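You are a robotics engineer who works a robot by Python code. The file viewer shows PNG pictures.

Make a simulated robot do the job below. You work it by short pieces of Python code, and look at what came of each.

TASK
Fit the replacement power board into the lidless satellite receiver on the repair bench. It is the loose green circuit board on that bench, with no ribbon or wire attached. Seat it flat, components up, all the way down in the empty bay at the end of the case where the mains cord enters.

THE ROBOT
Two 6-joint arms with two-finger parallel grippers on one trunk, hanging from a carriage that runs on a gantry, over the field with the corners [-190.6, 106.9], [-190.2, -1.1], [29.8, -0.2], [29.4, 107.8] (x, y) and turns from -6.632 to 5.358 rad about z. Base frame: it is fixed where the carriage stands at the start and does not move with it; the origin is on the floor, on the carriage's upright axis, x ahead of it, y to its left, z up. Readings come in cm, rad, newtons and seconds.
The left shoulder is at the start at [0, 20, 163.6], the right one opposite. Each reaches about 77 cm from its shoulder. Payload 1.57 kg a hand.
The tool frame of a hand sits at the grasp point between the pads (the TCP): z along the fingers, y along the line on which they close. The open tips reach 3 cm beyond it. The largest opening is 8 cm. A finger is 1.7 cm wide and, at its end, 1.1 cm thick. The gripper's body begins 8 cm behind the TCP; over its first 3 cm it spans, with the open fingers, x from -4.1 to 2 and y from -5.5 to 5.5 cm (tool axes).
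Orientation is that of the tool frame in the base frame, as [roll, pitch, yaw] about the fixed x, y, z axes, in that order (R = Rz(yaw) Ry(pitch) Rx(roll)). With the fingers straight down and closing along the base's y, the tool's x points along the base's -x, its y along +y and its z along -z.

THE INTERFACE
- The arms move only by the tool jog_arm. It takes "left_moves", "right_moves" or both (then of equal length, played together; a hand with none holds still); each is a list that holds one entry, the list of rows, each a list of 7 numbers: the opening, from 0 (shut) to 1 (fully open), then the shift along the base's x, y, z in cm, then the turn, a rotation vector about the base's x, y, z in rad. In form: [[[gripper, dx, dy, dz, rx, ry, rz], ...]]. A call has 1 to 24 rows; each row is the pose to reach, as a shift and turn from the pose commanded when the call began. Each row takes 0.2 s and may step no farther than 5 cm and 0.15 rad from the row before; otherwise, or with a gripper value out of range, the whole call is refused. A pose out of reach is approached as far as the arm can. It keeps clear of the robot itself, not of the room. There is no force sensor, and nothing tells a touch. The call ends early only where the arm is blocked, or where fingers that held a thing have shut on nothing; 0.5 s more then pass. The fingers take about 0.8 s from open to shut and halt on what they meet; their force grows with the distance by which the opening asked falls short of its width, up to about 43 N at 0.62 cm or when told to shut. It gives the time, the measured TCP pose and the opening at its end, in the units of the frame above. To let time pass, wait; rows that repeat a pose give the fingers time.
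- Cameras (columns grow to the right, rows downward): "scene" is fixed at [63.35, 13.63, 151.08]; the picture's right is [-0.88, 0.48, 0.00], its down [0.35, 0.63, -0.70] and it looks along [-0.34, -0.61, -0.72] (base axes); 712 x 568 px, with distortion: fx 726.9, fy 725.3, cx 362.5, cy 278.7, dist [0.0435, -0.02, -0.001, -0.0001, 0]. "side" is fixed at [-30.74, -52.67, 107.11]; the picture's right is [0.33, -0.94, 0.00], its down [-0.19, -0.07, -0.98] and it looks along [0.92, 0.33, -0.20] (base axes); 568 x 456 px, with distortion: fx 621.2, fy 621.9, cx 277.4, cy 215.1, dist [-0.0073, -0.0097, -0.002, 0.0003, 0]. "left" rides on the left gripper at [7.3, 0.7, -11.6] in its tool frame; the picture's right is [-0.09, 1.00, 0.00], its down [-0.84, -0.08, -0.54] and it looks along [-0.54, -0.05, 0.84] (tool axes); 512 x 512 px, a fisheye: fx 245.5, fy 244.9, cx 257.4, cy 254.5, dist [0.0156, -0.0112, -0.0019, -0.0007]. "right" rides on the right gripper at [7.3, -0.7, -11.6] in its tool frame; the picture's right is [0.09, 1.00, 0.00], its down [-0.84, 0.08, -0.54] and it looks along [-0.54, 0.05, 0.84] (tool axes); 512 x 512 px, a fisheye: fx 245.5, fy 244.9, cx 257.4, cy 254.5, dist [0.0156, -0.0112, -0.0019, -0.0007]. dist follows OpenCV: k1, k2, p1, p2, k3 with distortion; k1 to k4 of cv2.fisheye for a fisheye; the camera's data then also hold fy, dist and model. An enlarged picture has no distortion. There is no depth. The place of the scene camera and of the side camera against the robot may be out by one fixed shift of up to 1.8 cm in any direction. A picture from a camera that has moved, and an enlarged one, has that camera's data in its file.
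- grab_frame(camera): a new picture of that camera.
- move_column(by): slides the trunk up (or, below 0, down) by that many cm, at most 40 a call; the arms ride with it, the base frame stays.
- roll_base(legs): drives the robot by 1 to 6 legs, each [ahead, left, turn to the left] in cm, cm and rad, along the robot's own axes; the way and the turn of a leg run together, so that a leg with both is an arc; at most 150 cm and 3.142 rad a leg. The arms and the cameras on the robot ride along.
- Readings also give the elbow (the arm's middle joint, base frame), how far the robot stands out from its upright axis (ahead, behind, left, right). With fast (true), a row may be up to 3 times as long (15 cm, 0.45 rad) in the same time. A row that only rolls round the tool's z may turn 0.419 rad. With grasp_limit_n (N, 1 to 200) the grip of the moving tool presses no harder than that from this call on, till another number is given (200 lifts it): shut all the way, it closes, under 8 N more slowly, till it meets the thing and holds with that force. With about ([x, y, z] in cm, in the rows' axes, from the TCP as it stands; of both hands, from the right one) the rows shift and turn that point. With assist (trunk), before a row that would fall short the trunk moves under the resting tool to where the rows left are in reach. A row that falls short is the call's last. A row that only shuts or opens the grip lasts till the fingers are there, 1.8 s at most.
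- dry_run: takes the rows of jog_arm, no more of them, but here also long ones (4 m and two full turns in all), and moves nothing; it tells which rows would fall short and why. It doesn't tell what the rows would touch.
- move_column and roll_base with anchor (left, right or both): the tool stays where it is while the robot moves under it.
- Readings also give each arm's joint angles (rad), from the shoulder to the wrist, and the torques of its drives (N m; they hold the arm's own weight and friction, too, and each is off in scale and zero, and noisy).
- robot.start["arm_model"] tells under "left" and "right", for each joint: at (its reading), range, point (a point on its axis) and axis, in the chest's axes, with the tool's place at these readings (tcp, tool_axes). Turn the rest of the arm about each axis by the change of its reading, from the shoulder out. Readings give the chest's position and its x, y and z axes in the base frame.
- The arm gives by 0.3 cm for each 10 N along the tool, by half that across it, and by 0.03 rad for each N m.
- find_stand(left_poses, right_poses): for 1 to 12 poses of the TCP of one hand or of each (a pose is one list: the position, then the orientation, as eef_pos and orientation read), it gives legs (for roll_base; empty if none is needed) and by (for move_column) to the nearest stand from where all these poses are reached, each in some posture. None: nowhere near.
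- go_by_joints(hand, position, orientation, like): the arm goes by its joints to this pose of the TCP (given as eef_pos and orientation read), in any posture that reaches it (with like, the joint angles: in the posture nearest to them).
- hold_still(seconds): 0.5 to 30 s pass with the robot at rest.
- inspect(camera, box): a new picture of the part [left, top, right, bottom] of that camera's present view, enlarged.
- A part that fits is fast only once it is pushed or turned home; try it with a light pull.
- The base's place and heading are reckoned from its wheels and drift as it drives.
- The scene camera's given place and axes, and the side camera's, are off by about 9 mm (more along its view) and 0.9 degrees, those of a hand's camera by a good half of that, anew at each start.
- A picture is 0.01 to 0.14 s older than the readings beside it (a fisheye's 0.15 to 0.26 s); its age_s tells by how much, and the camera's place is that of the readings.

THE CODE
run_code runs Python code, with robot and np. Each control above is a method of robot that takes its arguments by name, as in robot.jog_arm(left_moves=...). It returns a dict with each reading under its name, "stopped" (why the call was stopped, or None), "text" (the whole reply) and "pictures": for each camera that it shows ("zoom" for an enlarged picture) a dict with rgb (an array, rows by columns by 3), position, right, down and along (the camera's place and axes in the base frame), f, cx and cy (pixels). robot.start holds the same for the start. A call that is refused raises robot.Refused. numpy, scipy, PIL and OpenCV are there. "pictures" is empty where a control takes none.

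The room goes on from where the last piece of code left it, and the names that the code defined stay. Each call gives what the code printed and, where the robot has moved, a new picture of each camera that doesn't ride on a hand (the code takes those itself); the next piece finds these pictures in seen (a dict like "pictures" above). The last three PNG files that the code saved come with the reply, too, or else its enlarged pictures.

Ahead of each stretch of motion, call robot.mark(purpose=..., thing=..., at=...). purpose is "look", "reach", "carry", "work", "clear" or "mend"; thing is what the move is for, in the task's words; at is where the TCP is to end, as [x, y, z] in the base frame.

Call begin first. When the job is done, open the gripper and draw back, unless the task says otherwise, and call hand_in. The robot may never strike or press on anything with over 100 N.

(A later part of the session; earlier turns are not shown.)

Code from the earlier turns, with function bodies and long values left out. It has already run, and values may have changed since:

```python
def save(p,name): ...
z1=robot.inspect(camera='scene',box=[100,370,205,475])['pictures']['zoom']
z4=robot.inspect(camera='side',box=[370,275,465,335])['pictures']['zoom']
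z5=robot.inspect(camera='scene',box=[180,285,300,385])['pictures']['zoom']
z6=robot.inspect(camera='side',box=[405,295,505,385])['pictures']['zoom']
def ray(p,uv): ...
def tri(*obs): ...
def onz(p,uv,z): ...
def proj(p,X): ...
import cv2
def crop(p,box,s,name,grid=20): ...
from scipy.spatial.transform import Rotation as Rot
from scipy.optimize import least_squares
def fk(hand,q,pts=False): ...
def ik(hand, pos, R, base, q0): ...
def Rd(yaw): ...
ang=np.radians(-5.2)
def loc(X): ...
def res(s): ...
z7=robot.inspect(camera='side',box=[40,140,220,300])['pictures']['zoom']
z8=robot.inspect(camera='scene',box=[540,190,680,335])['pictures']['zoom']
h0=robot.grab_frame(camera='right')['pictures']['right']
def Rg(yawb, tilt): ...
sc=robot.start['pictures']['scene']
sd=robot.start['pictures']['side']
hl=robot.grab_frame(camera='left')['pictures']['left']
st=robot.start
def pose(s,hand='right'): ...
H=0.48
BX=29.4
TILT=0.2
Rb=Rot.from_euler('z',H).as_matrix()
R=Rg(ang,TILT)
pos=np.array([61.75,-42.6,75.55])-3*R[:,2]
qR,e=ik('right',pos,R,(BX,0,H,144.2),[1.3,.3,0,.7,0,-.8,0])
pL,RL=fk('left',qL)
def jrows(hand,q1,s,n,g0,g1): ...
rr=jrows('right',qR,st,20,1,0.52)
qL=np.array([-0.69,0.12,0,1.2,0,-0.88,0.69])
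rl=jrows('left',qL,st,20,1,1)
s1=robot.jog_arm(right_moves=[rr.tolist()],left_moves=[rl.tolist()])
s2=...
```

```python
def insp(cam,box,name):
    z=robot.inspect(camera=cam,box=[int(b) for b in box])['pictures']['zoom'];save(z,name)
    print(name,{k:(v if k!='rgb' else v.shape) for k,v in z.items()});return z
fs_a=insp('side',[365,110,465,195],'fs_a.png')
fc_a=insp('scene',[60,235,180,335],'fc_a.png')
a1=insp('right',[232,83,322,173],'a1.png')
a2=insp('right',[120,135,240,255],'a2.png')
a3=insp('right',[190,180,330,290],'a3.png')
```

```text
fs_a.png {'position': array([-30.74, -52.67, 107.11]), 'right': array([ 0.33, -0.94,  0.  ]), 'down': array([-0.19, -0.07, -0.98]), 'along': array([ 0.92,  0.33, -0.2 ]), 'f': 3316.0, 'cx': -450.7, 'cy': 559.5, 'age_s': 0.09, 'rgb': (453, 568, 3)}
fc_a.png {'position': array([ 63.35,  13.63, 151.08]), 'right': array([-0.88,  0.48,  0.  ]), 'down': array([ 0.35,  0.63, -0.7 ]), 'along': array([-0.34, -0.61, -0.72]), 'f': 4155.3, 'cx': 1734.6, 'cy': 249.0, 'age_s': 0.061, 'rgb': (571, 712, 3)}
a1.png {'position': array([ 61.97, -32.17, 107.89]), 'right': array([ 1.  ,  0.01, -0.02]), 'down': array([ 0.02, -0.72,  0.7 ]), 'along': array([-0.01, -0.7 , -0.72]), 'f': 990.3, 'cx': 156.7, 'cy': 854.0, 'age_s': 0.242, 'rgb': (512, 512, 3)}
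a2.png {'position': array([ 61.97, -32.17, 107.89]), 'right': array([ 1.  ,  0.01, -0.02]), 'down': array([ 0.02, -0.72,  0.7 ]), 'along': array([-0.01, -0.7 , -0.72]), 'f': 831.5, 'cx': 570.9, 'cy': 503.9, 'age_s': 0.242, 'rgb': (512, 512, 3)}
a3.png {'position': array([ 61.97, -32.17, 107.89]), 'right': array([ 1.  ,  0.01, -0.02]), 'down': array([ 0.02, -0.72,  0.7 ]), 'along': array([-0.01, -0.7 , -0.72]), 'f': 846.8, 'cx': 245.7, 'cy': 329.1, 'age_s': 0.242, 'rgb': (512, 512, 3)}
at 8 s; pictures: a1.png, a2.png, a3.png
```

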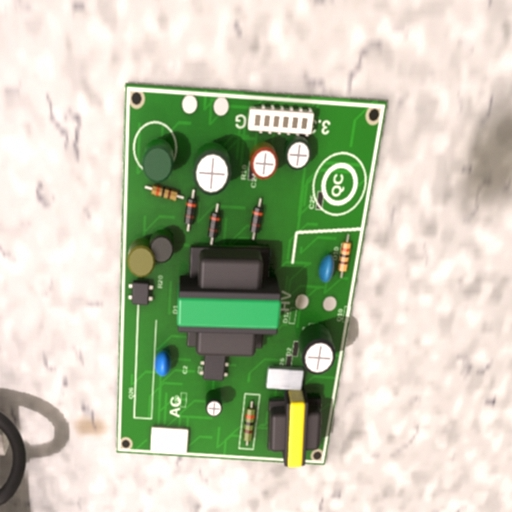

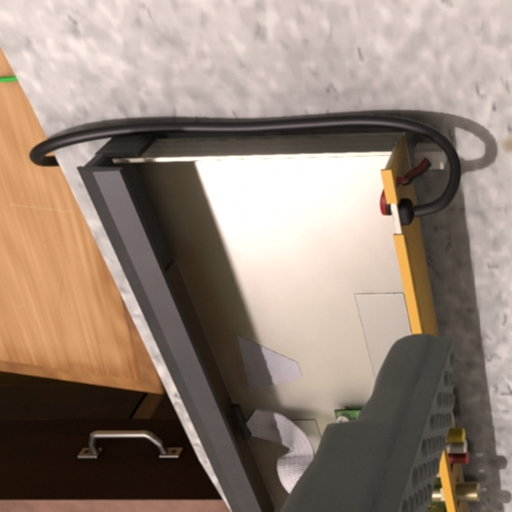

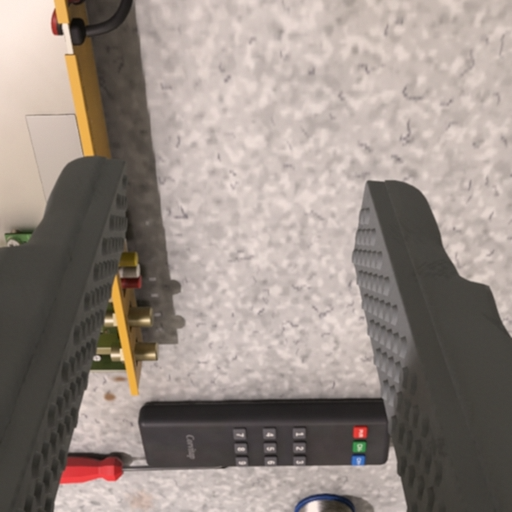

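```python
for n,a,b in [('A',(444,58),(117,451)),('B',(549,385),(126,85)),('C',(231,497),(387,101)),('D',(147,154),(325,463)),('bigcap',(205.5,229),(319,358)),('cap2',(413.5,336),(212,173)),('smallcap',(325,138),(214,408.5))]:
    print(n,*tri((z1,a),(a1,b)),onz(a1,b,74.4))
p,R=pose(s2)
w=s2['right_grip_width']/2
for sy in (-1,1):
    for sx in (1,-1):
        X=p+R@[sx*.85,sy*w,3];print(sy,sx,X,proj(a3,X),proj(fs_a,X),proj(fc_a,X))
save(fs_a,'fs_a.png');save(fc_a,'fc_a.png')
```

```text
A [ 59.4  -44.13  78.59] [0.96, 0.96] [ 60.13 -45.86  74.4 ]
B [ 59.94 -35.62  77.59] [0.78, 0.78] [ 60.59 -36.    74.4 ]
C [ 66.34 -35.6   78.85] [0.56, 0.56] [ 67.64 -36.29  74.4 ]
D [ 65.54 -43.08  81.13] [0.65, 0.65] [ 67.2  -46.17  74.4 ]
bigcap [ 65.01 -40.41  81.31] [0.65, 0.65] [ 66.6  -42.83  74.4 ]
cap2 [ 62.09 -37.01  79.4 ] [0.75, 0.75] [ 62.99 -37.96  74.4 ]
smallcap [ 62.29 -42.06  80.43] [0.82, 0.82] [ 63.35 -44.42  74.4 ]
-1 1 [ 59.58 -41.36  94.86] [126.38 190.69] [269.85 354.42] [450.33 429.21]
-1 -1 [ 59.44 -43.02  95.19] [125.08 270.41] [332.52 345.47] [427.02 354.73]
1 1 [ 63.86 -41.72  94.85] [354.84 209.73] [303.05 335.78] [208.61 503.2 ]
1 -1 [ 63.73 -43.38  95.18] [341.1  287.34] [363.39 327.05] [187.57 426.69]
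at 8 s; pictures: fs_a.png, fc_a.png
```

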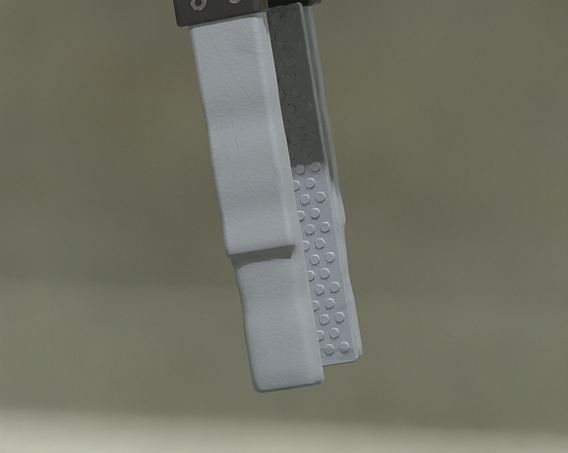

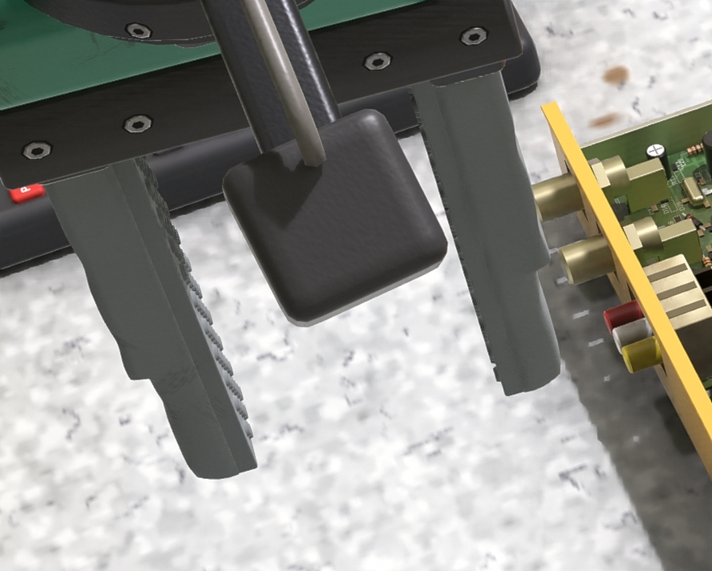

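```python
OBS=[]  # (cam, pic, state, name or tool point, uv)
def add(cam,pic,s,d):
    for k,uv in d.items(): OBS.append((cam,pic,s,k,np.array(uv,float)))
add('scene',z1,st,dict(A=(444,58),B=(549,385),C=(231,497),D=(147,154),bigcap=(205.5,229),cap2=(413.5,336),smallcap=(325,138),olive=(472.5,234),redcap=(354,374),t1=(408,209),t2=(400,186),t3=(281,254),t4=(273,231),hA=(434,70),hB=(532,379),hC=(243,481)))
add('side',z4,st,dict(B=(41,265),C=(104,181),D=(476,228),bigcap=(323,164),cap2=(128,199),smallcap=(375,230),olive=(199.5,241),t1=(237,202),t2=(265,204),t3=(255,168),t4=(283,171),hC=(112,184.5)))
add('hand',a1,s2,dict(A=(117,451),B=(126,85),C=(387,101),D=(325,463),bigcap=(319,358),cap2=(212,173),smallcap=(214,408.5),olive=(140.5,262),redcap=(264,163),t1=(180,297),t2=(180,325),t3=(279,300),t4=(277,329),hA=(126.5,443),hB=(137,99),hC=(372.5,116)))
add('scene',z5,st,dict(rt=(177,400),notch=(137,326),lip=(572,256),lab1=(133,273),lab2=(218,241),mb=(214,37),tp1=(414,101),tp2=(300,95),sw=(184,444),fo=(641,236)))
add('side',z6,st,dict(rt=(160,60),notch=(252,69),lip=(119,187)))
add('hand',a2,s2,dict(rt=(381,170),notch=(394,235),lip=(121,167),lab2=(355,294),mb=(335,411),tp1=(238,336),tp2=(299,363),sw=(392,152),fo=(78,167)))
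add('hand',a3,s2,{(1,-1):(126,163),(1,1):(367,181)})
add('scene',fc_a,s2,{(1,-1):(506,395),(1,1):(257,468)})
add('side',fs_a,s2,{(-1,-1):(324,381),(-1,1):(357,361)})
add('scene',z8,st,{(-1,-1):(157,331),(1,-1):(201,315),(-1,1):(345,517)})
add('side',z7,st,{(1,1):(156,396),(-1,1):(185,381),(1,-1):(388,421)})
CI=dict(scene=0,side=6,hand=12)
def cor(cam,pic,s,x):
    c=x[CI[cam]:CI[cam]+6];dt=c[:3];rv=c[3:]*0.01
    if cam=='hand':
        R=pose(s)[1];dt=R@dt;rv=R@rv
    M=Rot.from_rotvec(rv).as_matrix();q=dict(pic)
    q['position']=pic['position']+dt
    for k in ('right','down','along'): q[k]=M@pic[k]
    return q
def fpt(s,k,x):
    p,R=pose(s);return p+R@[k[0]*(.85+x[18]),k[1]*(s['right_grip_width']/2+x[19]),3+x[20]]
def BA(verbose=True):
    names=sorted({o[3] for o in OBS if isinstance(o[3],str)})
    X0=[tri(*[(o[1],o[4]) for o in OBS if o[3]==n])[0] for n in names]
    def f(x):
        r=[];cache={}
        for cam,pic,s,k,uv in OBS:
            if id(pic) not in cache: cache[id(pic)]=cor(cam,pic,s,x)
            X=x[21+3*names.index(k):][:3] if isinstance(k,str) else fpt(s,k,x)
            r.append((proj(cache[id(pic)],X)-uv)/(1.2 if isinstance(k,str) or cam=='hand' else (6 if s is st else 2.5)))
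        return np.concatenate(r+[x[:21]/np.array([.9]*3+[1.2]*3+[.9]*3+[1.2]*3+[.35]*3+[.7]*3+[.06,.06,.06])])
    s=least_squares(f,np.r_[np.zeros(21),np.ravel(X0)],loss='soft_l1')
    PT={n:s.x[21+3*i:][:3] for i,n in enumerate(names)}
    if verbose:
        print(s.x[:21])
        for o,r in zip(OBS,s.fun[:-21].reshape(-1,2)):
            if np.abs(r).max()>2: print('res',o[0],o[3],r)
        for n in names: print(n,PT[n])
    return s.x,PT
CX,PT=BA()
```

```text
Traceback (most recent call last):
  File "code14", line 45, in <module>
    CX,PT=BA()
          ~~^^
  File "code14", line 29, in BA
    X0=[tri(*[(o[1],o[4]) for o in OBS if o[3]==n])[0] for n in names]
        ~~~^^^^^^^^^^^^^^^^^^^^^^^^^^^^^^^^^^^^^^^^
  File "code3", line 9, in tri
    X=np.linalg.solve(A,b)
numpy.linalg.LinAlgError: Singular matrix
at 8 s; pictures: none, as the robot has not moved
```

```python
OBS[:]=[o for o in OBS if o[3]!='lab1']
CX,PT=BA()
```

```text
[-0.35  1.37  0.78  0.   -0.05  2.84  1.02  0.05  0.15  1.33 -0.57 -0.14
 -0.72  0.38  0.16  2.37 -0.18  1.51 -0.11  0.05 -0.  ]
res hand D [0.93 3.29]
res hand mb [ 0.61 -2.81]
res hand tp1 [ 0.71 -2.7 ]
res scene (1, -1) [ 1.03 -4.88]
res scene (1, 1) [ 4.1  -6.72]
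A [ 59.57 -46.34  75.04]
B [ 60.14 -36.66  74.94]
C [ 67.12 -37.08  75.01]
D [ 66.53 -46.91  74.91]
bigcap [ 65.79 -43.01  76.5 ]
cap2 [ 62.47 -38.44  76.13]
fo [ 42.87 -45.19  78.05]
hA [ 59.89 -46.04  75.12]
hB [ 60.42 -36.99  74.92]
hC [ 66.78 -37.36  75.04]
lab2 [ 51.29 -51.84  75.44]
lip [ 44.65 -45.07  78.41]
mb [ 49.23 -57.85  75.94]
notch [ 54.26 -47.55  78.53]
olive [ 60.49 -40.59  75.89]
redcap [ 63.88 -38.28  75.85]
rt [ 54.15 -45.1   78.55]
smallcap [ 62.72 -44.68  75.88]
sw [ 54.24 -45.06  77.03]
t1 [ 61.62 -41.33  76.64]
t2 [ 61.6  -42.04  76.65]
t3 [ 64.47 -41.43  76.66]
t4 [ 64.46 -42.15  76.65]
tp1 [ 45.46 -53.89  75.53]
tp2 [ 47.88 -55.48  75.41]
at 8 s; pictures: none, as the robot has not moved
```

```python
robot.mark(purpose='reach',thing='replacement power board',at=[63.0,-40.9,79.0])
s3=robot.move_column(by=-12);print(s3['text'])
hb=robot.grab_frame(camera='right')['pictures']['right']; save(hb,'hb.png')
fs_b=insp('side',[365,235,465,325],'fs_b.png')
fc_b=insp('scene',[90,335,210,465],'fc_b.png')
```

```text
time: 10.0
left_eef_pos: [57.89, 9.94, 92.69]
left_orientation: [-2.85, 0.331, -2.614]
left_grip_width: 8.01
left_joint angles: [-0.688, 0.122, 0.0, 1.201, 0.005, -0.883, 0.682]
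left_joint torques: [0.66, 7.68, 0.12, 3.81, -0.16, 0.34, -0.17]
left_elbow: [26.55, 16.16, 121.94]
right_eef_pos: [61.65, -41.74, 85.92]
right_orientation: [3.141, 0.198, 1.485]
right_grip_width: 4.3
right_joint angles: [1.182, 0.34, 0.0, 0.623, -0.215, -0.859, 1.087]
right_joint torques: [0.22, 10.01, 0.12, 3.95, -0.12, 0.14, 0.04]
right_elbow: [48.69, -25.98, 123.87]
trunk travel left (down, up): [-51.6, 12.0]
robot x, y, heading: [29.06, 0.29, 0.48]
stands out: [31.7, 9.4, 28.8, 55.0]
chest position: [29.44, 0.2, 151.67]
chest axes: [[0.8866, 0.4626, 0.0], [-0.4626, 0.8866, 0.0], [0.0, 0.0, 1.0]]
fs_b.png {'position': array([-30.74, -52.67, 107.11]), 'right': array([ 0.33, -0.94,  0.  ]), 'down': array([-0.19, -0.07, -0.98]), 'along': array([ 0.92,  0.33, -0.2 ]), 'f': 3120.8, 'cx': -408.1, 'cy': -99.9, 'age_s': 0.097, 'rgb': (453, 568, 3)}
fc_b.png {'position': array([ 63.35,  13.63, 151.08]), 'right': array([-0.88,  0.48,  0.  ]), 'down': array([ 0.35,  0.63, -0.7 ]), 'along': array([-0.34, -0.61, -0.72]), 'f': 3195.8, 'cx': 1285.3, 'cy': -247.2, 'age_s': 0.068, 'rgb': (571, 712, 3)}
at 10 s; pictures: scene, side, hb.png, fs_b.png, fc_b.png
```

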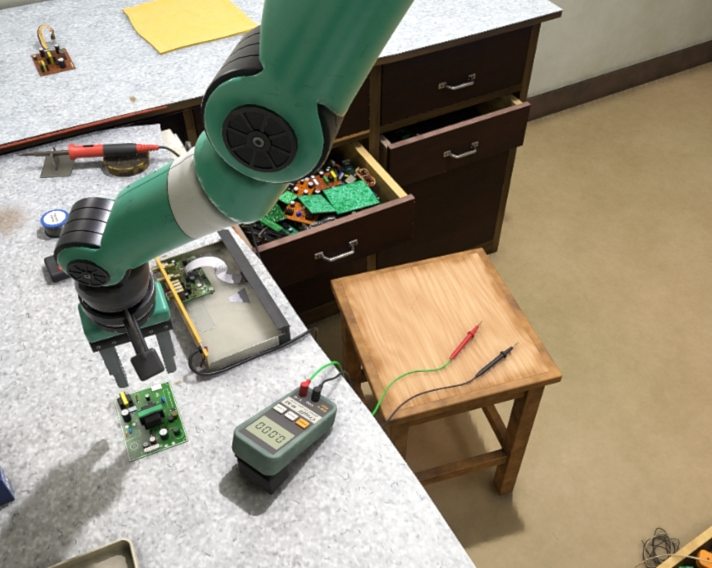

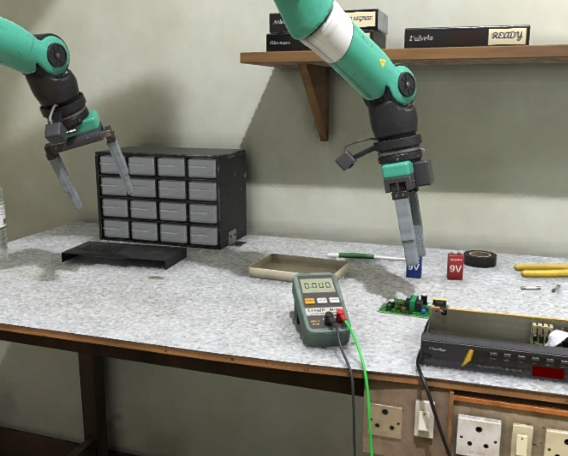

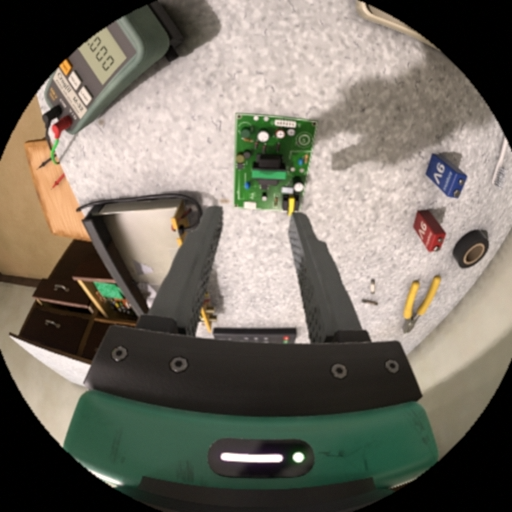

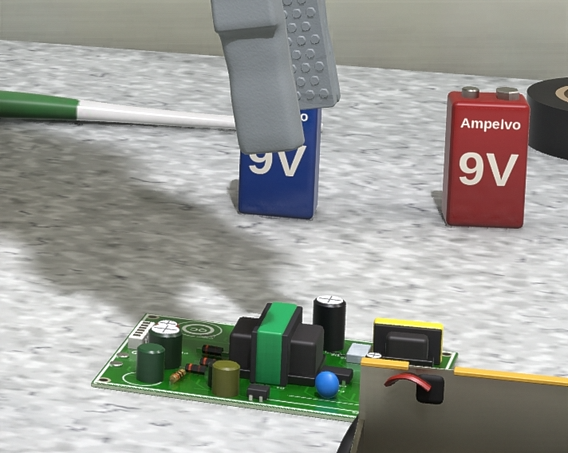

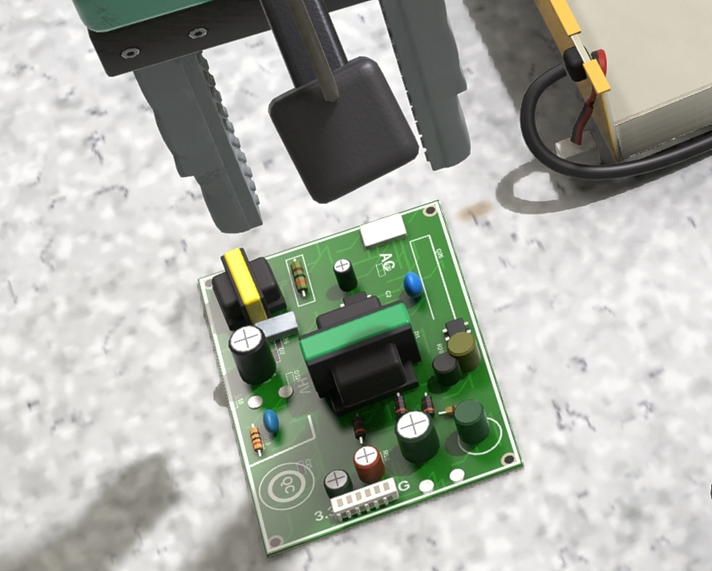

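```python
b1=insp('right',[205,103,335,233],'b1.png')
b2=insp('right',[70,185,210,325],'b2.png')
crop(fs_b,(210,70,360,170),5,'c1.png',10)
```

```text
b1.png {'position': array([ 61.84, -32.15,  95.87]), 'right': array([ 1.  ,  0.  , -0.02]), 'down': array([ 0.02, -0.72,  0.7 ]), 'along': array([-0.01, -0.7 , -0.72]), 'f': 788.7, 'cx': 205.4, 'cy': 581.3, 'age_s': 0.249, 'rgb': (512, 512, 3)}
b2.png {'position': array([ 61.84, -32.15,  95.87]), 'right': array([ 1.  ,  0.  , -0.02]), 'down': array([ 0.02, -0.72,  0.7 ]), 'along': array([-0.01, -0.7 , -0.72]), 'f': 646.9, 'cx': 638.2, 'cy': 253.9, 'age_s': 0.249, 'rgb': (512, 512, 3)}
at 10 s; pictures: b1.png, b2.png, c1.png
```

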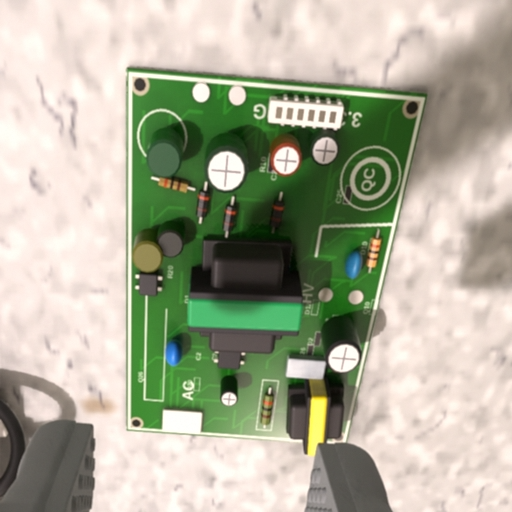

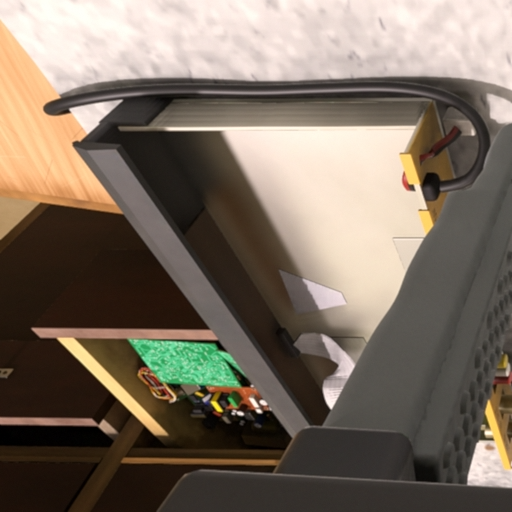

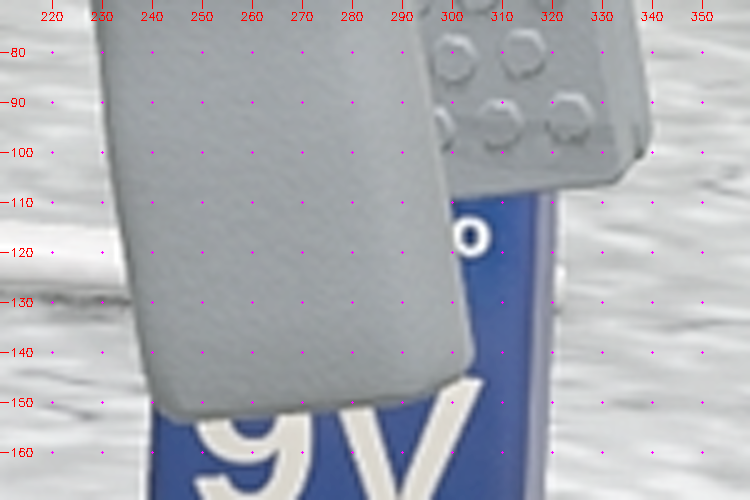

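```python
OBS[:]=[o for o in OBS if not (not isinstance(o[3],str) and o[2] is st)]
add('hand',b1,s3,dict(A=(126,430),B=(127,68),C=(426,93),bigcap=(344,358.5),cap2=(226.5,171),smallcap=(229.5,398.5),olive=(147,257),redcap=(286,160),t1=(189,299),t2=(189,326),t3=(300,304),t4=(298,331),hA=(136,423),hB=(140.5,85),hC=(411,107.5)))
add('hand',b1,s3,{(1,-1):(93,425),(1,1):(319,444)})
add('hand',b2,s3,dict(rt=(400,154),notch=(419,211),lip=(114,149),lab2=(392,238),tp1=(279,270),tp2=(343,292),sw=(415,127),fo=(74,144)))
add('scene',fc_b,s3,{(1,-1):(433,169),(1,1):(262,225)})
add('side',fs_b,s3,{(-1,-1):(303,139),(-1,1):(334,106)})
CX,PT=BA()
for a,b in ['AB','BC','CD','DA',('hA','hB'),('hB','hC'),('t1','t3'),('t2','t4')]:
    d=PT[b]-PT[a];print(a,b,np.linalg.norm(d),np.degrees(np.arctan2(d[1],d[0])))
```

```text
[ 3.82  2.01 -0.87 -1.9   5.94  1.34  2.23  0.84  4.17 -0.51  3.82 -0.72
 -0.23  1.32  0.42  8.56 -3.47  1.35 -0.04  0.03 -0.  ]
res scene B [-2.18 -0.09]
res scene C [ 1.71 -2.48]
res scene cap2 [-2.38 -0.23]
res scene hC [ 0.87 -3.85]
res hand D [0.62 2.74]
res hand lab2 [-0.56 -3.46]
res hand mb [ 0.61 -4.98]
res hand tp1 [-1.77 -6.66]
res hand tp2 [-1.3  -5.44]
res hand fo [-2.01 -4.18]
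res hand (1, -1) [-0.47 -4.45]
res hand (1, 1) [-2.32  1.88]
res scene (1, 1) [ 4.2  -5.46]
res hand A [2.68 0.39]
res hand B [-3.74 -0.25]
res hand C [ 1.93 -4.17]
res hand cap2 [-2.45 -1.29]
res hand hA [2.12 0.7 ]
res hand hB [-3.77 -0.64]
res hand hC [ 0.5  -3.47]
res hand (1, -1) [ 4.77 -2.58]
res hand lip [ 9.93 -0.1 ]
res hand lab2 [3.45 0.39]
res hand tp1 [ 2.17 -0.2 ]
res hand tp2 [2.58 0.08]
res hand fo [2.1  0.07]
res scene (1, -1) [-5.89  5.77]
res scene (1, 1) [-4.44  2.29]
res side (-1, -1) [-0.29  2.34]
A [ 58.31 -46.76  75.41]
B [ 59.05 -37.15  75.12]
C [ 65.9  -37.61  74.91]
D [ 65.23 -47.33  75.03]
bigcap [ 64.63 -43.43  76.55]
cap2 [ 61.41 -38.91  76.23]
fo [ 42.03 -45.13  79.59]
hA [ 58.64 -46.46  75.47]
hB [ 59.31 -37.49  75.05]
hC [ 65.58 -37.9   74.97]
lab2 [ 50.1  -51.91  76.62]
lip [ 43.64 -45.32  79.49]
mb [ 47.91 -58.16  77.02]
notch [ 53.22 -47.84  79.18]
olive [ 59.39 -41.01  76.13]
redcap [ 62.78 -38.77  75.85]
rt [ 53.17 -45.4   79.13]
smallcap [ 61.53 -45.08  76.11]
sw [ 53.16 -45.41  77.61]
t1 [ 60.54 -41.75  76.82]
t2 [ 60.52 -42.45  76.86]
t3 [ 63.35 -41.86  76.73]
t4 [ 63.34 -42.57  76.73]
tp1 [ 44.36 -53.7   77.25]
tp2 [ 46.71 -55.36  76.97]
A B 9.648411902641746 85.61612458674176
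B C 6.87426561570923 -3.9114092929309145
C D 9.74076307204357 -93.98213757582344
D A 6.9496960732499975 175.29340132138086
hA hB 9.012186667756959 85.71534235374206
hB hC 6.277689865930646 -3.790913911282827
t1 t3 2.810142343805346 -2.2374901429493503
t2 t4 2.8211147379440678 -2.5781539391697432
at 10 s; pictures: none, as the robot has not moved
```

```python
np.set_printoptions(precision=3,suppress=True)
for pic,s in ((a1,s2),(b1,s3),(h0,st)):
    p,R=pose(s);print(R.T@(pic['position']-p),R.T@pic['right'],R.T@pic['down'],R.T@pic['along'])
p,R=pose(s3)
HC={k:R.T@b1[k] for k in ('right','down','along')};HC['position']=R.T@(b1['position']-p)
STN=[s2,s3]
NP=24
def sidx(s): return [i for i,t in enumerate(STN) if t is s][0]
def tpose(s,x):
    p,R=pose(s)
    if not any(t is s for t in STN): return p,R
    e=x[NP+6*sidx(s):][:6]
    return p+e[:3],Rot.from_rotvec(e[3:]*.01).as_matrix()@R
def cor(cam,pic,s,x):
    c=x[CI[cam]:CI[cam]+6];M=Rot.from_rotvec(c[3:]*.01).as_matrix();q=dict(pic)
    q['f']=pic['f']*(1+.01*x[21+CI[cam]//6])
    if cam=='hand':
        p,R=tpose(s,x);q['position']=p+R@(HC['position']+c[:3])
        for k in ('right','down','along'): q[k]=R@M@HC[k]
    else:
        q['position']=pic['position']+c[:3]
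        for k in ('right','down','along'): q[k]=M@pic[k]
    return q
def fpt(s,k,x):
    p,R=tpose(s,x);return p+R@[k[0]*(.85+x[18]),k[1]*(s['right_grip_width']/2+x[19]),3+x[20]]
def BA(verbose=True,sp=0.12):
    names=sorted({o[3] for o in OBS if isinstance(o[3],str)})
    X0=[PT[n] if n in PT else tri(*[(o[1],o[4]) for o in OBS if o[3]==n])[0] for n in names]
    N=NP+6*len(STN)
    sig=np.array([.9]*3+[1.2]*3+[.9]*3+[1.2]*3+[.35]*3+[.7]*3+[.06,.06,.06]+[.5]*3+([sp]*3+[.4]*3)*len(STN))
    def f(x):
        r=[];cache={}
        for cam,pic,s,k,uv in OBS:
            if id(pic) not in cache: cache[id(pic)]=cor(cam,pic,s,x)
            X=x[N+3*names.index(k):][:3] if isinstance(k,str) else fpt(s,k,x)
            e=(proj(cache[id(pic)],X)-uv)/(1.2 if isinstance(k,str) else 2)
            r.append(e/(1+e@e/4)**.25)
        return np.concatenate(r+[x[:N]/sig])
    s=least_squares(f,np.r_[np.zeros(N),np.ravel(X0)])
    Q={n:s.x[N+3*i:][:3] for i,n in enumerate(names)}
    if verbose:
        print(s.x[:N].reshape(-1,6))
        for o,r in zip(OBS,s.fun[:-N].reshape(-1,2)):
            if np.abs(r).max()>1.7: print('res',o[0],o[3],r)
        for n in names: print(n,Q[n])
    return s.x,Q
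CX,PT=BA()
```

```text
[  7.446  -0.575 -11.63 ] [ 0.092  0.996 -0.003] [-0.835  0.075 -0.545] [-0.542  0.053  0.839]
[  7.427  -0.626 -11.639] [0.092 0.996 0.   ] [-0.836  0.077 -0.543] [-0.541  0.05   0.839]
[  7.168  -0.808 -11.438] [ 0.094  0.996 -0.002] [-0.837  0.077 -0.542] [-0.54   0.053  0.84 ]
[[ 0.266  0.988 -0.085 -0.401  0.767  2.153]
 [ 0.643 -0.107  0.123  1.336 -0.605 -0.234]
 [-0.399  0.162 -0.091  0.56  -0.689  0.727]
 [-0.011  0.071  0.005 -0.574  0.158  1.067]
 [-0.268 -0.117 -0.043 -0.379  0.867 -1.039]
 [ 0.252  0.101  0.042  0.253 -0.61   0.82 ]]
res hand mb [ 1.077 -1.876]
res hand tp1 [ 0.916 -1.807]
res scene (1, -1) [ 3.461 -3.042]
res scene (1, 1) [ 3.854 -3.49 ]
A [ 59.322 -46.632  74.899]
B [ 59.952 -36.855  74.912]
C [ 66.886 -37.275  74.993]
D [ 66.282 -47.109  74.892]
bigcap [ 65.565 -43.21   76.478]
cap2 [ 62.268 -38.638  76.104]
fo [ 42.645 -45.431  77.932]
hA [ 59.649 -46.333  74.973]
hB [ 60.239 -37.185  74.891]
hC [ 66.563 -37.562  75.015]
lab2 [ 50.995 -52.214  75.221]
lip [ 44.438 -45.253  78.384]
mb [ 48.805 -58.677  75.286]
notch [ 54.04  -47.745  78.496]
olive [ 60.289 -40.784  75.862]
redcap [ 63.676 -38.473  75.825]
rt [ 53.962 -45.284  78.504]
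smallcap [ 62.501 -44.882  75.858]
sw [ 54.028 -45.325  76.874]
t1 [ 61.4   -41.53   76.611]
t2 [ 61.39  -42.237  76.627]
t3 [ 64.238 -41.619  76.638]
t4 [ 64.241 -42.35   76.624]
tp1 [ 45.085 -54.429  75.137]
tp2 [ 47.504 -56.087  74.965]
at 10 s; pictures: none, as the robot has not moved
```

```python
fs_b2=robot.inspect(camera='side',box=[365,235,465,325]);print(fs_b2['text']);fs_b2=fs_b2['pictures']['zoom']
fc_b2=robot.inspect(camera='scene',box=[90,335,210,465])['pictures']['zoom']
b1b=robot.inspect(camera='right',box=[205,103,335,233])['pictures']['zoom']
def shift(pa,pb,box):
    l,t,r,b=box;g=lambda p:cv2.cvtColor(p['rgb'],cv2.COLOR_RGB2GRAY)
    m=cv2.matchTemplate(g(pb),g(pa)[t:b,l:r],cv2.TM_CCOEFF_NORMED);_,v,_,xy=cv2.minMaxLoc(m);return xy[0]-l,xy[1]-t,round(v,2)
print(shift(fs_b,fs_b2,(235,20,330,100)),shift(fc_b,fc_b2,(110,15,230,70)),shift(b1,b1b,(190,130,320,340)))
print(b1b['position'],b1['position'])
OBS[:]=[o for o in OBS if not (not isinstance(o[3],str) and o[2] is s2 and o[0]!='hand')]
CX,PT=BA(sp=0.4)
print(tpose(s3,CX)[0],pose(s3)[0])
```

```text
5.02 times; it has an f, cx and cy of its own
(0, 0, 1.0) (0, 0, 1.0) (0, 0, 1.0)
[ 61.84 -32.15  95.87] [ 61.84 -32.15  95.87]
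[[ 0.568  0.966 -0.123 -0.339  0.922  2.133]
 [ 0.772  0.08   0.11   0.789 -0.66  -0.199]
 [-0.535  0.012 -0.061 -0.5   -0.133  0.615]
 [-0.019  0.082  0.003 -0.309  0.19   0.28 ]
 [-0.579 -0.331 -0.012  0.138  0.056 -0.932]
 [ 0.315  0.124  0.015 -0.085 -0.141  0.774]]
A [ 59.431 -46.57   74.893]
B [ 60.041 -36.816  74.893]
C [ 66.993 -37.226  74.977]
D [ 66.381 -47.045  74.908]
bigcap [ 65.665 -43.161  76.48 ]
cap2 [ 62.356 -38.598  76.089]
fo [ 42.809 -45.371  77.925]
hA [ 59.756 -46.274  74.964]
hB [ 60.332 -37.131  74.918]
hC [ 66.669 -37.514  74.996]
lab2 [ 51.137 -52.095  75.254]
lip [ 44.589 -45.194  78.377]
mb [ 48.923 -58.635  75.211]
notch [ 54.154 -47.673  78.51 ]
olive [ 60.383 -40.74   75.855]
redcap [ 63.769 -38.431  75.815]
rt [ 54.069 -45.222  78.514]
smallcap [ 62.603 -44.827  75.865]
sw [ 54.147 -45.241  76.915]
t1 [ 61.495 -41.483  76.607]
t2 [ 61.486 -42.19   76.625]
t3 [ 64.333 -41.572  76.636]
t4 [ 64.337 -42.304  76.622]
tp1 [ 45.229 -54.356  75.111]
tp2 [ 47.647 -55.99   74.954]
[ 61.965 -41.616  85.935] [ 61.65 -41.74  85.92]
at 10 s; pictures: 067_zoom.png, 068_zoom.png, 069_zoom.png
```

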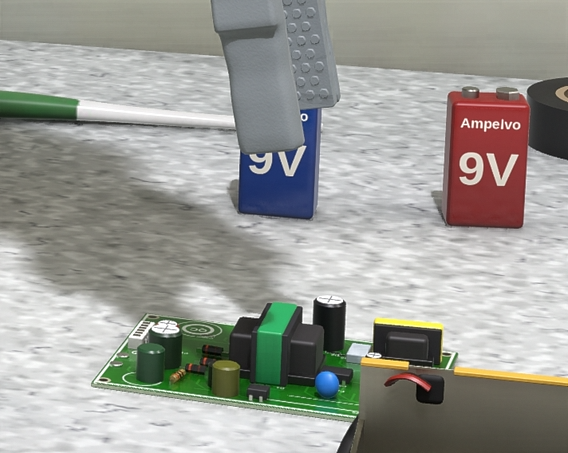

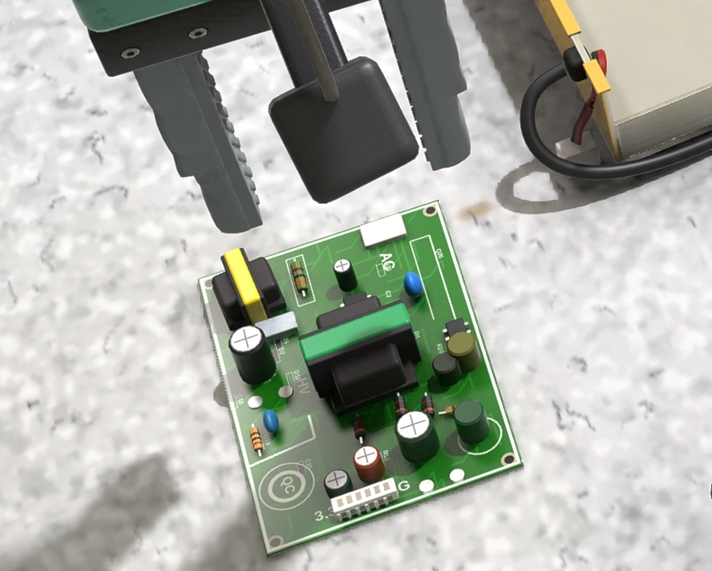

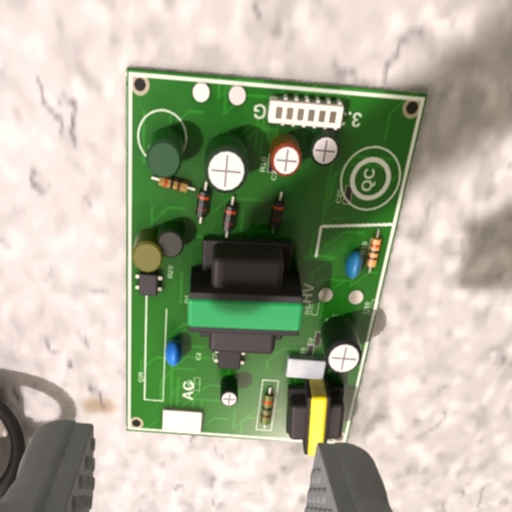

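```python
pt,Rt=tpose(s3,CX)
Rw=Rg(np.radians(-2.3),TILT)
tc=(PT['t1']+PT['t2']+PT['t3']+PT['t4'])/4
tipw=np.array([tc[0]+.01,tc[1]+.3,76.07])
d=(tipw-3*Rw[:,2])-pt;rv=Rot.from_matrix(Rw@Rt.T).as_rotvec();print(d,rv)
rows=[[.52+(.46-.52)*t,d[0]*t,d[1]*t,0,*(rv*t)] for t in (.3,.7,1)]
print(robot.dry_run(right_moves=[rows+[[.46,d[0],d[1],-z,*rv] for z in (.3,.6,.9,1.2)]])['text'])
robot.mark(purpose='reach',thing='replacement power board',at=(pose(s3)[0]+d).tolist())
s4=robot.jog_arm(right_moves=[rows]);print(s4['stopped'],pose(s4)[0]-pose(s3)[0])
s5=robot.move_column(by=-5.5);print(s5['text'])
fs_c=insp('side',[365,255,465,335],'fs_c.png')
fc_c=insp('scene',[100,365,205,470],'fc_c.png')
c1=insp('right',[185,120,345,280],'c1.png')
```

```text
[ 0.982  0.624 -6.925] [-0.001  0.002  0.038]
every row is in reach
None [0.84 0.7  0.01]
time: 12.3
left_eef_pos: [57.8, 9.9, 87.01]
left_orientation: [-2.85, 0.331, -2.614]
left_grip_width: 8.01
left_joint angles: [-0.688, 0.12, 0.0, 1.199, 0.005, -0.881, 0.682]
left_joint torques: [0.61, 7.82, 0.45, 3.84, -0.17, 0.29, -0.13]
left_elbow: [26.89, 16.47, 116.57]
right_eef_pos: [62.68, -41.17, 80.49]
right_orientation: [3.141, 0.199, 1.526]
right_grip_width: 3.81
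right_joint angles: [1.148, 0.36, 0.0, 0.585, -0.22, -0.84, 1.087]
right_joint torques: [0.26, 11.11, 0.17, 3.91, -0.11, 0.13, 0.05]
right_elbow: [49.45, -25.97, 119.25]
trunk travel left (down, up): [-46.1, 17.5]
robot x, y, heading: [29.06, 0.29, 0.48]
stands out: [31.7, 9.4, 28.8, 54.9]
chest position: [29.33, 0.18, 146.12]
chest axes: [[0.8866, 0.4626, 0.0], [-0.4626, 0.8866, 0.0], [0.0, 0.0, 1.0]]
fs_c.png {'position': array([-30.74, -52.67, 107.11]), 'right': array([ 0.334, -0.943,  0.   ]), 'down': array([-0.186, -0.066, -0.98 ]), 'along': array([ 0.924,  0.327, -0.197]), 'f': 3510.9, 'cx': -494.8, 'cy': -225.7, 'age_s': 0.11, 'rgb': (453, 568, 3)}
fc_c.png {'position': array([ 63.35,  13.63, 151.08]), 'right': array([-0.876,  0.482,  0.   ]), 'down': array([ 0.346,  0.629, -0.696]), 'along': array([-0.336, -0.61 , -0.718]), 'f': 3957.3, 'cx': 1493.2, 'cy': -468.8, 'age_s': 0.082, 'rgb': (571, 712, 3)}
c1.png {'position': array([ 62.45, -31.51,  90.29]), 'right': array([ 0.999,  0.044, -0.017]), 'down': array([ 0.044, -0.714,  0.698]), 'along': array([ 0.018, -0.698, -0.716]), 'f': 678.8, 'cx': 229.3, 'cy': 436.2, 'age_s': 0.229, 'rgb': (512, 512, 3)}
at 12 s; pictures: scene, side, fs_c.png, fc_c.png, c1.png
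```

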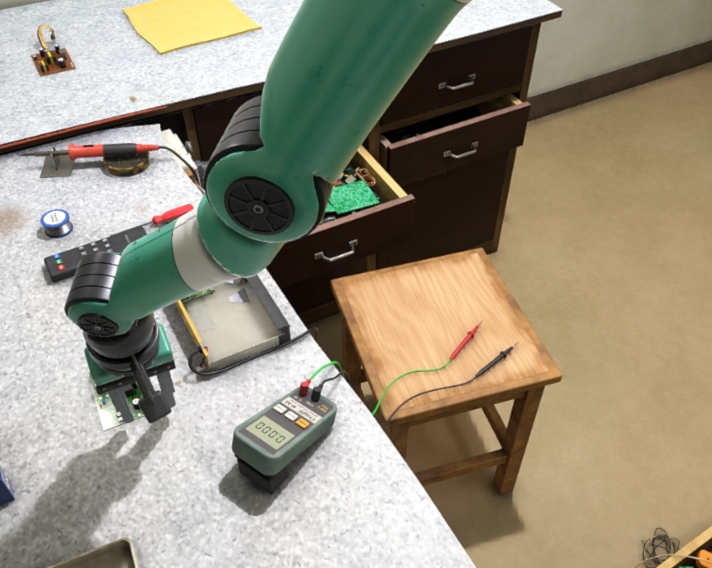

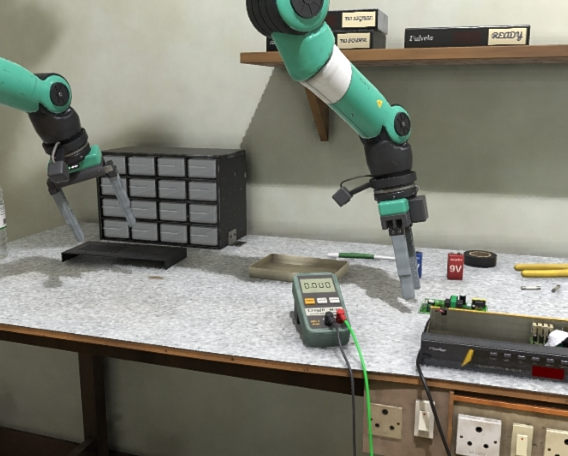

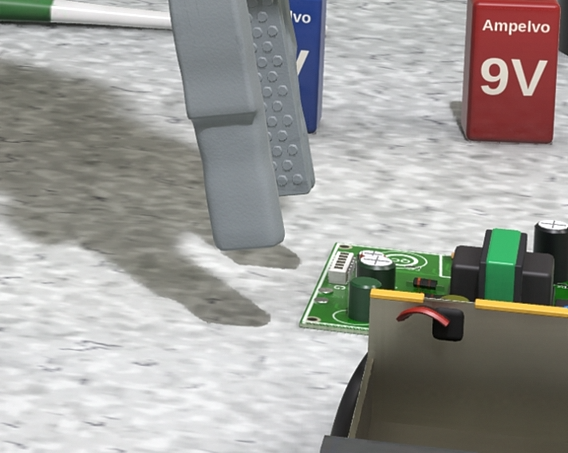

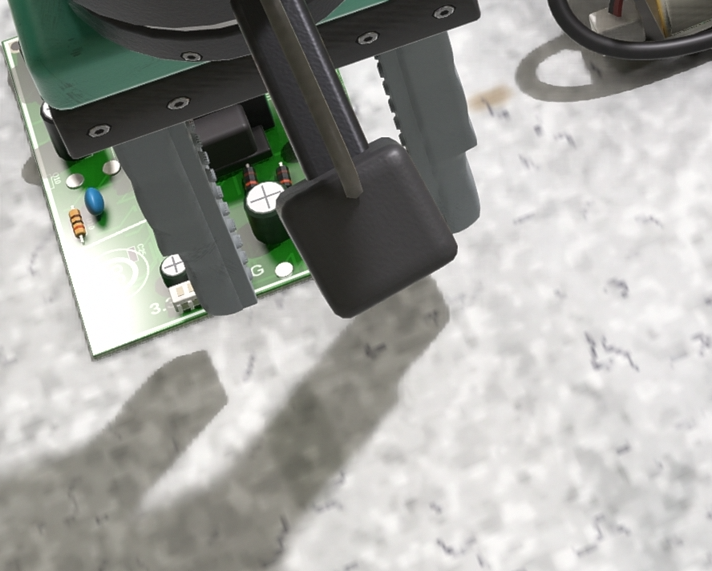

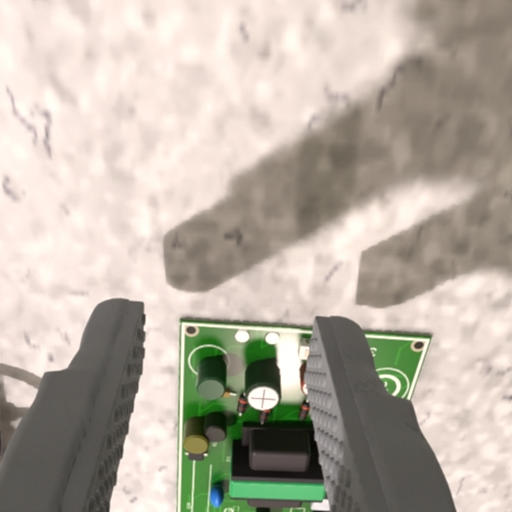

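```python
z1n=insp('scene',[75,340,180,445],'z1n.png')
z5n=insp('scene',[180,285,300,385],'z5n.png')
z6n=insp('side',[405,295,505,385],'z6n.png')
print('case shift',shift(z5,z5n,(520,200,660,350)),shift(z5,z5n,(100,320,200,500)),shift(z6,z6n,(110,220,400,370)))
fs_c2=insp('side',[392,268,495,330],'fs_c2.png')
c2=insp('right',[205,190,335,320],'c2.png')
hc=robot.grab_frame(camera='right')['pictures']['right']; save(hc,'hc.png')
```

```text
z1n.png {'position': array([ 63.35,  13.63, 151.08]), 'right': array([-0.876,  0.482,  0.   ]), 'down': array([ 0.346,  0.629, -0.696]), 'along': array([-0.336, -0.61 , -0.718]), 'f': 3957.3, 'cx': 1628.1, 'cy': -333.2, 'age_s': 0.082, 'rgb': (571, 712, 3)}
z5n.png {'position': array([ 63.35,  13.63, 151.08]), 'right': array([-0.876,  0.482,  0.   ]), 'down': array([ 0.346,  0.629, -0.696]), 'along': array([-0.336, -0.61 , -0.718]), 'f': 4145.1, 'cx': 1052.9, 'cy': -36.1, 'age_s': 0.082, 'rgb': (571, 712, 3)}
z6n.png {'position': array([-30.74, -52.67, 107.11]), 'right': array([ 0.334, -0.943,  0.   ]), 'down': array([-0.186, -0.066, -0.98 ]), 'along': array([ 0.924,  0.327, -0.197]), 'f': 3109.0, 'cx': -606.7, 'cy': -400.1, 'age_s': 0.11, 'rgb': (453, 568, 3)}
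case shift (0, 0, 1.0) (0, 0, 1.0) (0, 0, 1.0)
fs_c2.png {'position': array([-30.74, -52.67, 107.11]), 'right': array([ 0.334, -0.943,  0.   ]), 'down': array([-0.186, -0.066, -0.98 ]), 'along': array([ 0.924,  0.327, -0.197]), 'f': 3415.7, 'cx': -630.7, 'cy': -235.8, 'age_s': 0.11, 'rgb': (453, 568, 3)}
c2.png {'position': array([ 62.45, -31.51,  90.29]), 'right': array([ 0.999,  0.044, -0.017]), 'down': array([ 0.044, -0.714,  0.698]), 'along': array([ 0.018, -0.698, -0.716]), 'f': 911.7, 'cx': 204.5, 'cy': 253.9, 'age_s': 0.229, 'rgb': (512, 512, 3)}
at 12 s; pictures: fs_c2.png, c2.png, hc.png
```

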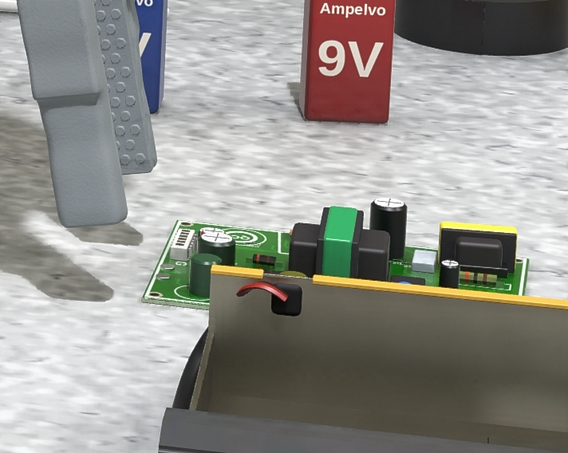

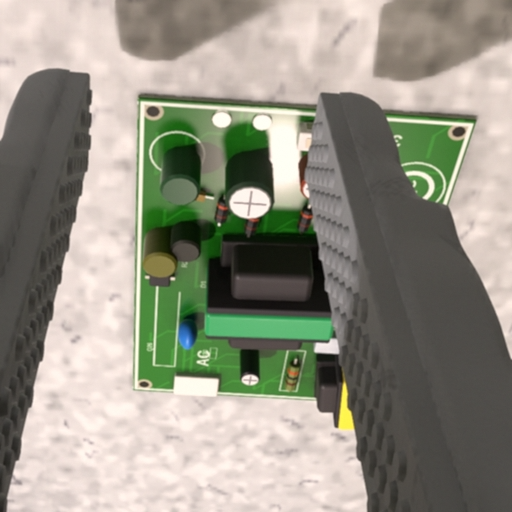

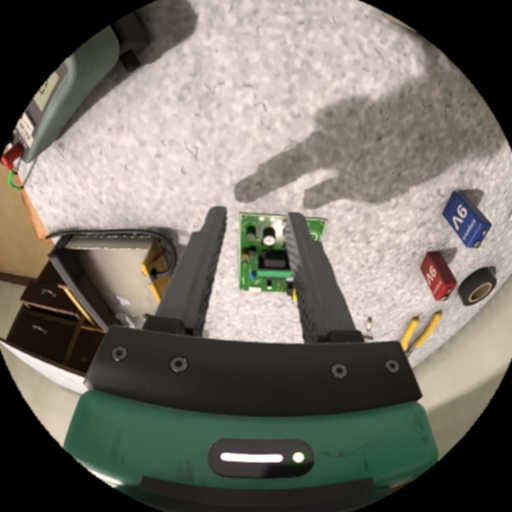

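```python
BN=['A','B','C','D','bigcap','cap2','smallcap','olive','redcap','t1','t2','t3','t4','hA','hB','hC']
bc=(PT['A']+PT['B']+PT['C']+PT['D'])/4;byaw=np.radians(-3.5)
BM={n:Rot.from_euler('z',-byaw).apply(PT[n]-bc) for n in BN}
for n in 'ABCD': BM[n][2]=0
def camof(cam,pic,p=None,R=None):
    c=CX[CI[cam]:CI[cam]+6];M=Rot.from_rotvec(c[3:]*.01).as_matrix();q=dict(pic)
    q['f']=pic['f']*(1+.01*CX[21+CI[cam]//6])
    if cam=='hand':
        q['position']=p+R@(HC['position']+c[:3])
        for k in ('right','down','along'): q[k]=R@M@HC[k]
    else:
        q['position']=pic['position']+c[:3]
        for k in ('right','down','along'): q[k]=M@pic[k]
    return q
def fit(s,obs,b0,flat=True):
    p0,R0=pose(s)
    def un(x): return p0+x[:3],Rot.from_rotvec(x[3:6]*.01).as_matrix()@R0,x[6:9],Rot.from_rotvec(x[9:12]*.01).as_matrix()
    def f(x):
        p,R,b,B=un(x);r=[]
        for cam,pic,dd in obs:
            q=camof(cam,pic,p,R)
            for k,uv in dd.items():
                if isinstance(k,tuple): X=p+R@[k[0]*(.85+CX[18]),k[1]*(s['right_grip_width']/2+CX[19]),3+CX[20]]
                elif k in BM: X=b+B@BM[k]
                else: X=PT[k]
                e=(proj(q,X)-uv)/1.5;r.append(e/(1+e@e/4)**.25)
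        w=1 if flat else 1e-3
        return np.concatenate(r+[x[:6]/[.5,.5,.15,.4,.4,1],w*np.array([(x[8]-bc[2])/.02,x[9]/.2,x[10]/.2])])
    o=least_squares(f,np.r_[np.zeros(6),b0,0,0,0])
    ks=[(c,k) for c,_,dd in obs for k in dd]
    print('large res',[(k,r) for k,r in zip(ks,o.fun[:-9].reshape(-1,2)) if np.abs(r).max()>1.5])
    print('hand err',o.x[:6],'board',o.x[6:9],'deg',np.degrees(o.x[9:]*.01))
    return un(o.x)
obs=[('hand',c2,{'A':(134,389),'B':(138,97),'C':(476,118),'hA':(144.5,384),'hB':(153,111.5),'hC':(456.5,131.5),'cap2':(250.5,203.5),'smallcap':(250,380),'olive':(159,266),'t1':(206,313),'t2':(205,335),(1,-1):(89,74),(1,1):(321,93)}),
('side',fs_c2,{'B':(142,299),'C':(177,220),'D':(529,258),'bigcap':(389,202),'cap2':(217,237),'smallcap':(450,263),'hB':(155,295),(-1,-1):(127,218),(-1,1):(153,172)}),
('scene',fc_c,{'C':(92,357),'D':(2,41),'cap2':(263,198),(1,1):(257,303)})]
p5,R5,b5,B5=fit(s5,obs,bc+[2,-6,0])
tcm=(BM['t1']+BM['t2']+BM['t3']+BM['t4'])/4
tc=b5+B5@tcm;by5=Rot.from_matrix(B5).as_rotvec()[2];print('transformer',tc,'tip now',p5+3*R5[:,2])
err=p5-pose(s5)[0]
for tilt in (.2,.26,.32):
    Rw=Rg(by5+np.radians(1.2),tilt);tipw=np.array([tc[0],tc[1]+.3,76.07]);pos=tipw-3*Rw[:,2]-err
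    ok=[]
    for cz in np.arange(134,147,0.2):
        q,e=ik('right',pos,Rw,(29.36,.18,.481,cz),[1.3,.3,0,.7,0,-.8,0])
        if e<0.02: ok.append((round(float(cz),1),q))
    print(tilt,pos,(ok[0],ok[len(ok)//2],ok[-1]) if ok else None)
```

```text
large res [(('side', (-1, -1)), array([ 0.765, -2.061]))]
hand err [ 0.312  0.142 -0.2   -0.217 -0.041  0.335] board [ 65.056 -47.714  74.907] deg [ 0.023 -0.043 -1.217]
transformer [ 64.755 -47.7    76.611] tip now [ 62.97  -41.627  77.351]
0.2 [ 64.444 -46.946  79.21 ] ((140.6, array([ 1.249,  0.466,  0.   ,  0.626, -0.175, -0.96 ,  0.894])), (141.2, array([ 1.249,  0.504,  0.   ,  0.523, -0.184, -0.895,  0.909])), (141.8, array([ 1.249,  0.58 ,  0.   ,  0.332, -0.204, -0.782,  0.939])))
0.26 [ 64.444 -46.77   79.169] ((140.6, array([ 1.218,  0.414,  0.   ,  0.703, -0.236, -0.953,  0.955])), (141.6, array([ 1.218,  0.468,  0.   ,  0.551, -0.254, -0.859,  0.985])), (142.4, array([ 1.218,  0.59 ,  0.   ,  0.251, -0.305, -0.687,  1.055])))
0.32 [ 64.444 -46.598  79.117] ((140.4, array([ 1.186,  0.367,  0.   ,  0.773, -0.299, -0.95 ,  1.017])), (141.6, array([ 1.186,  0.42 ,  0.   ,  0.617, -0.324, -0.852,  1.058])), (142.6, array([ 1.186,  0.511,  0.   ,  0.382, -0.373, -0.717,  1.127])))
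at 12 s; pictures: none, as the robot has not moved
```

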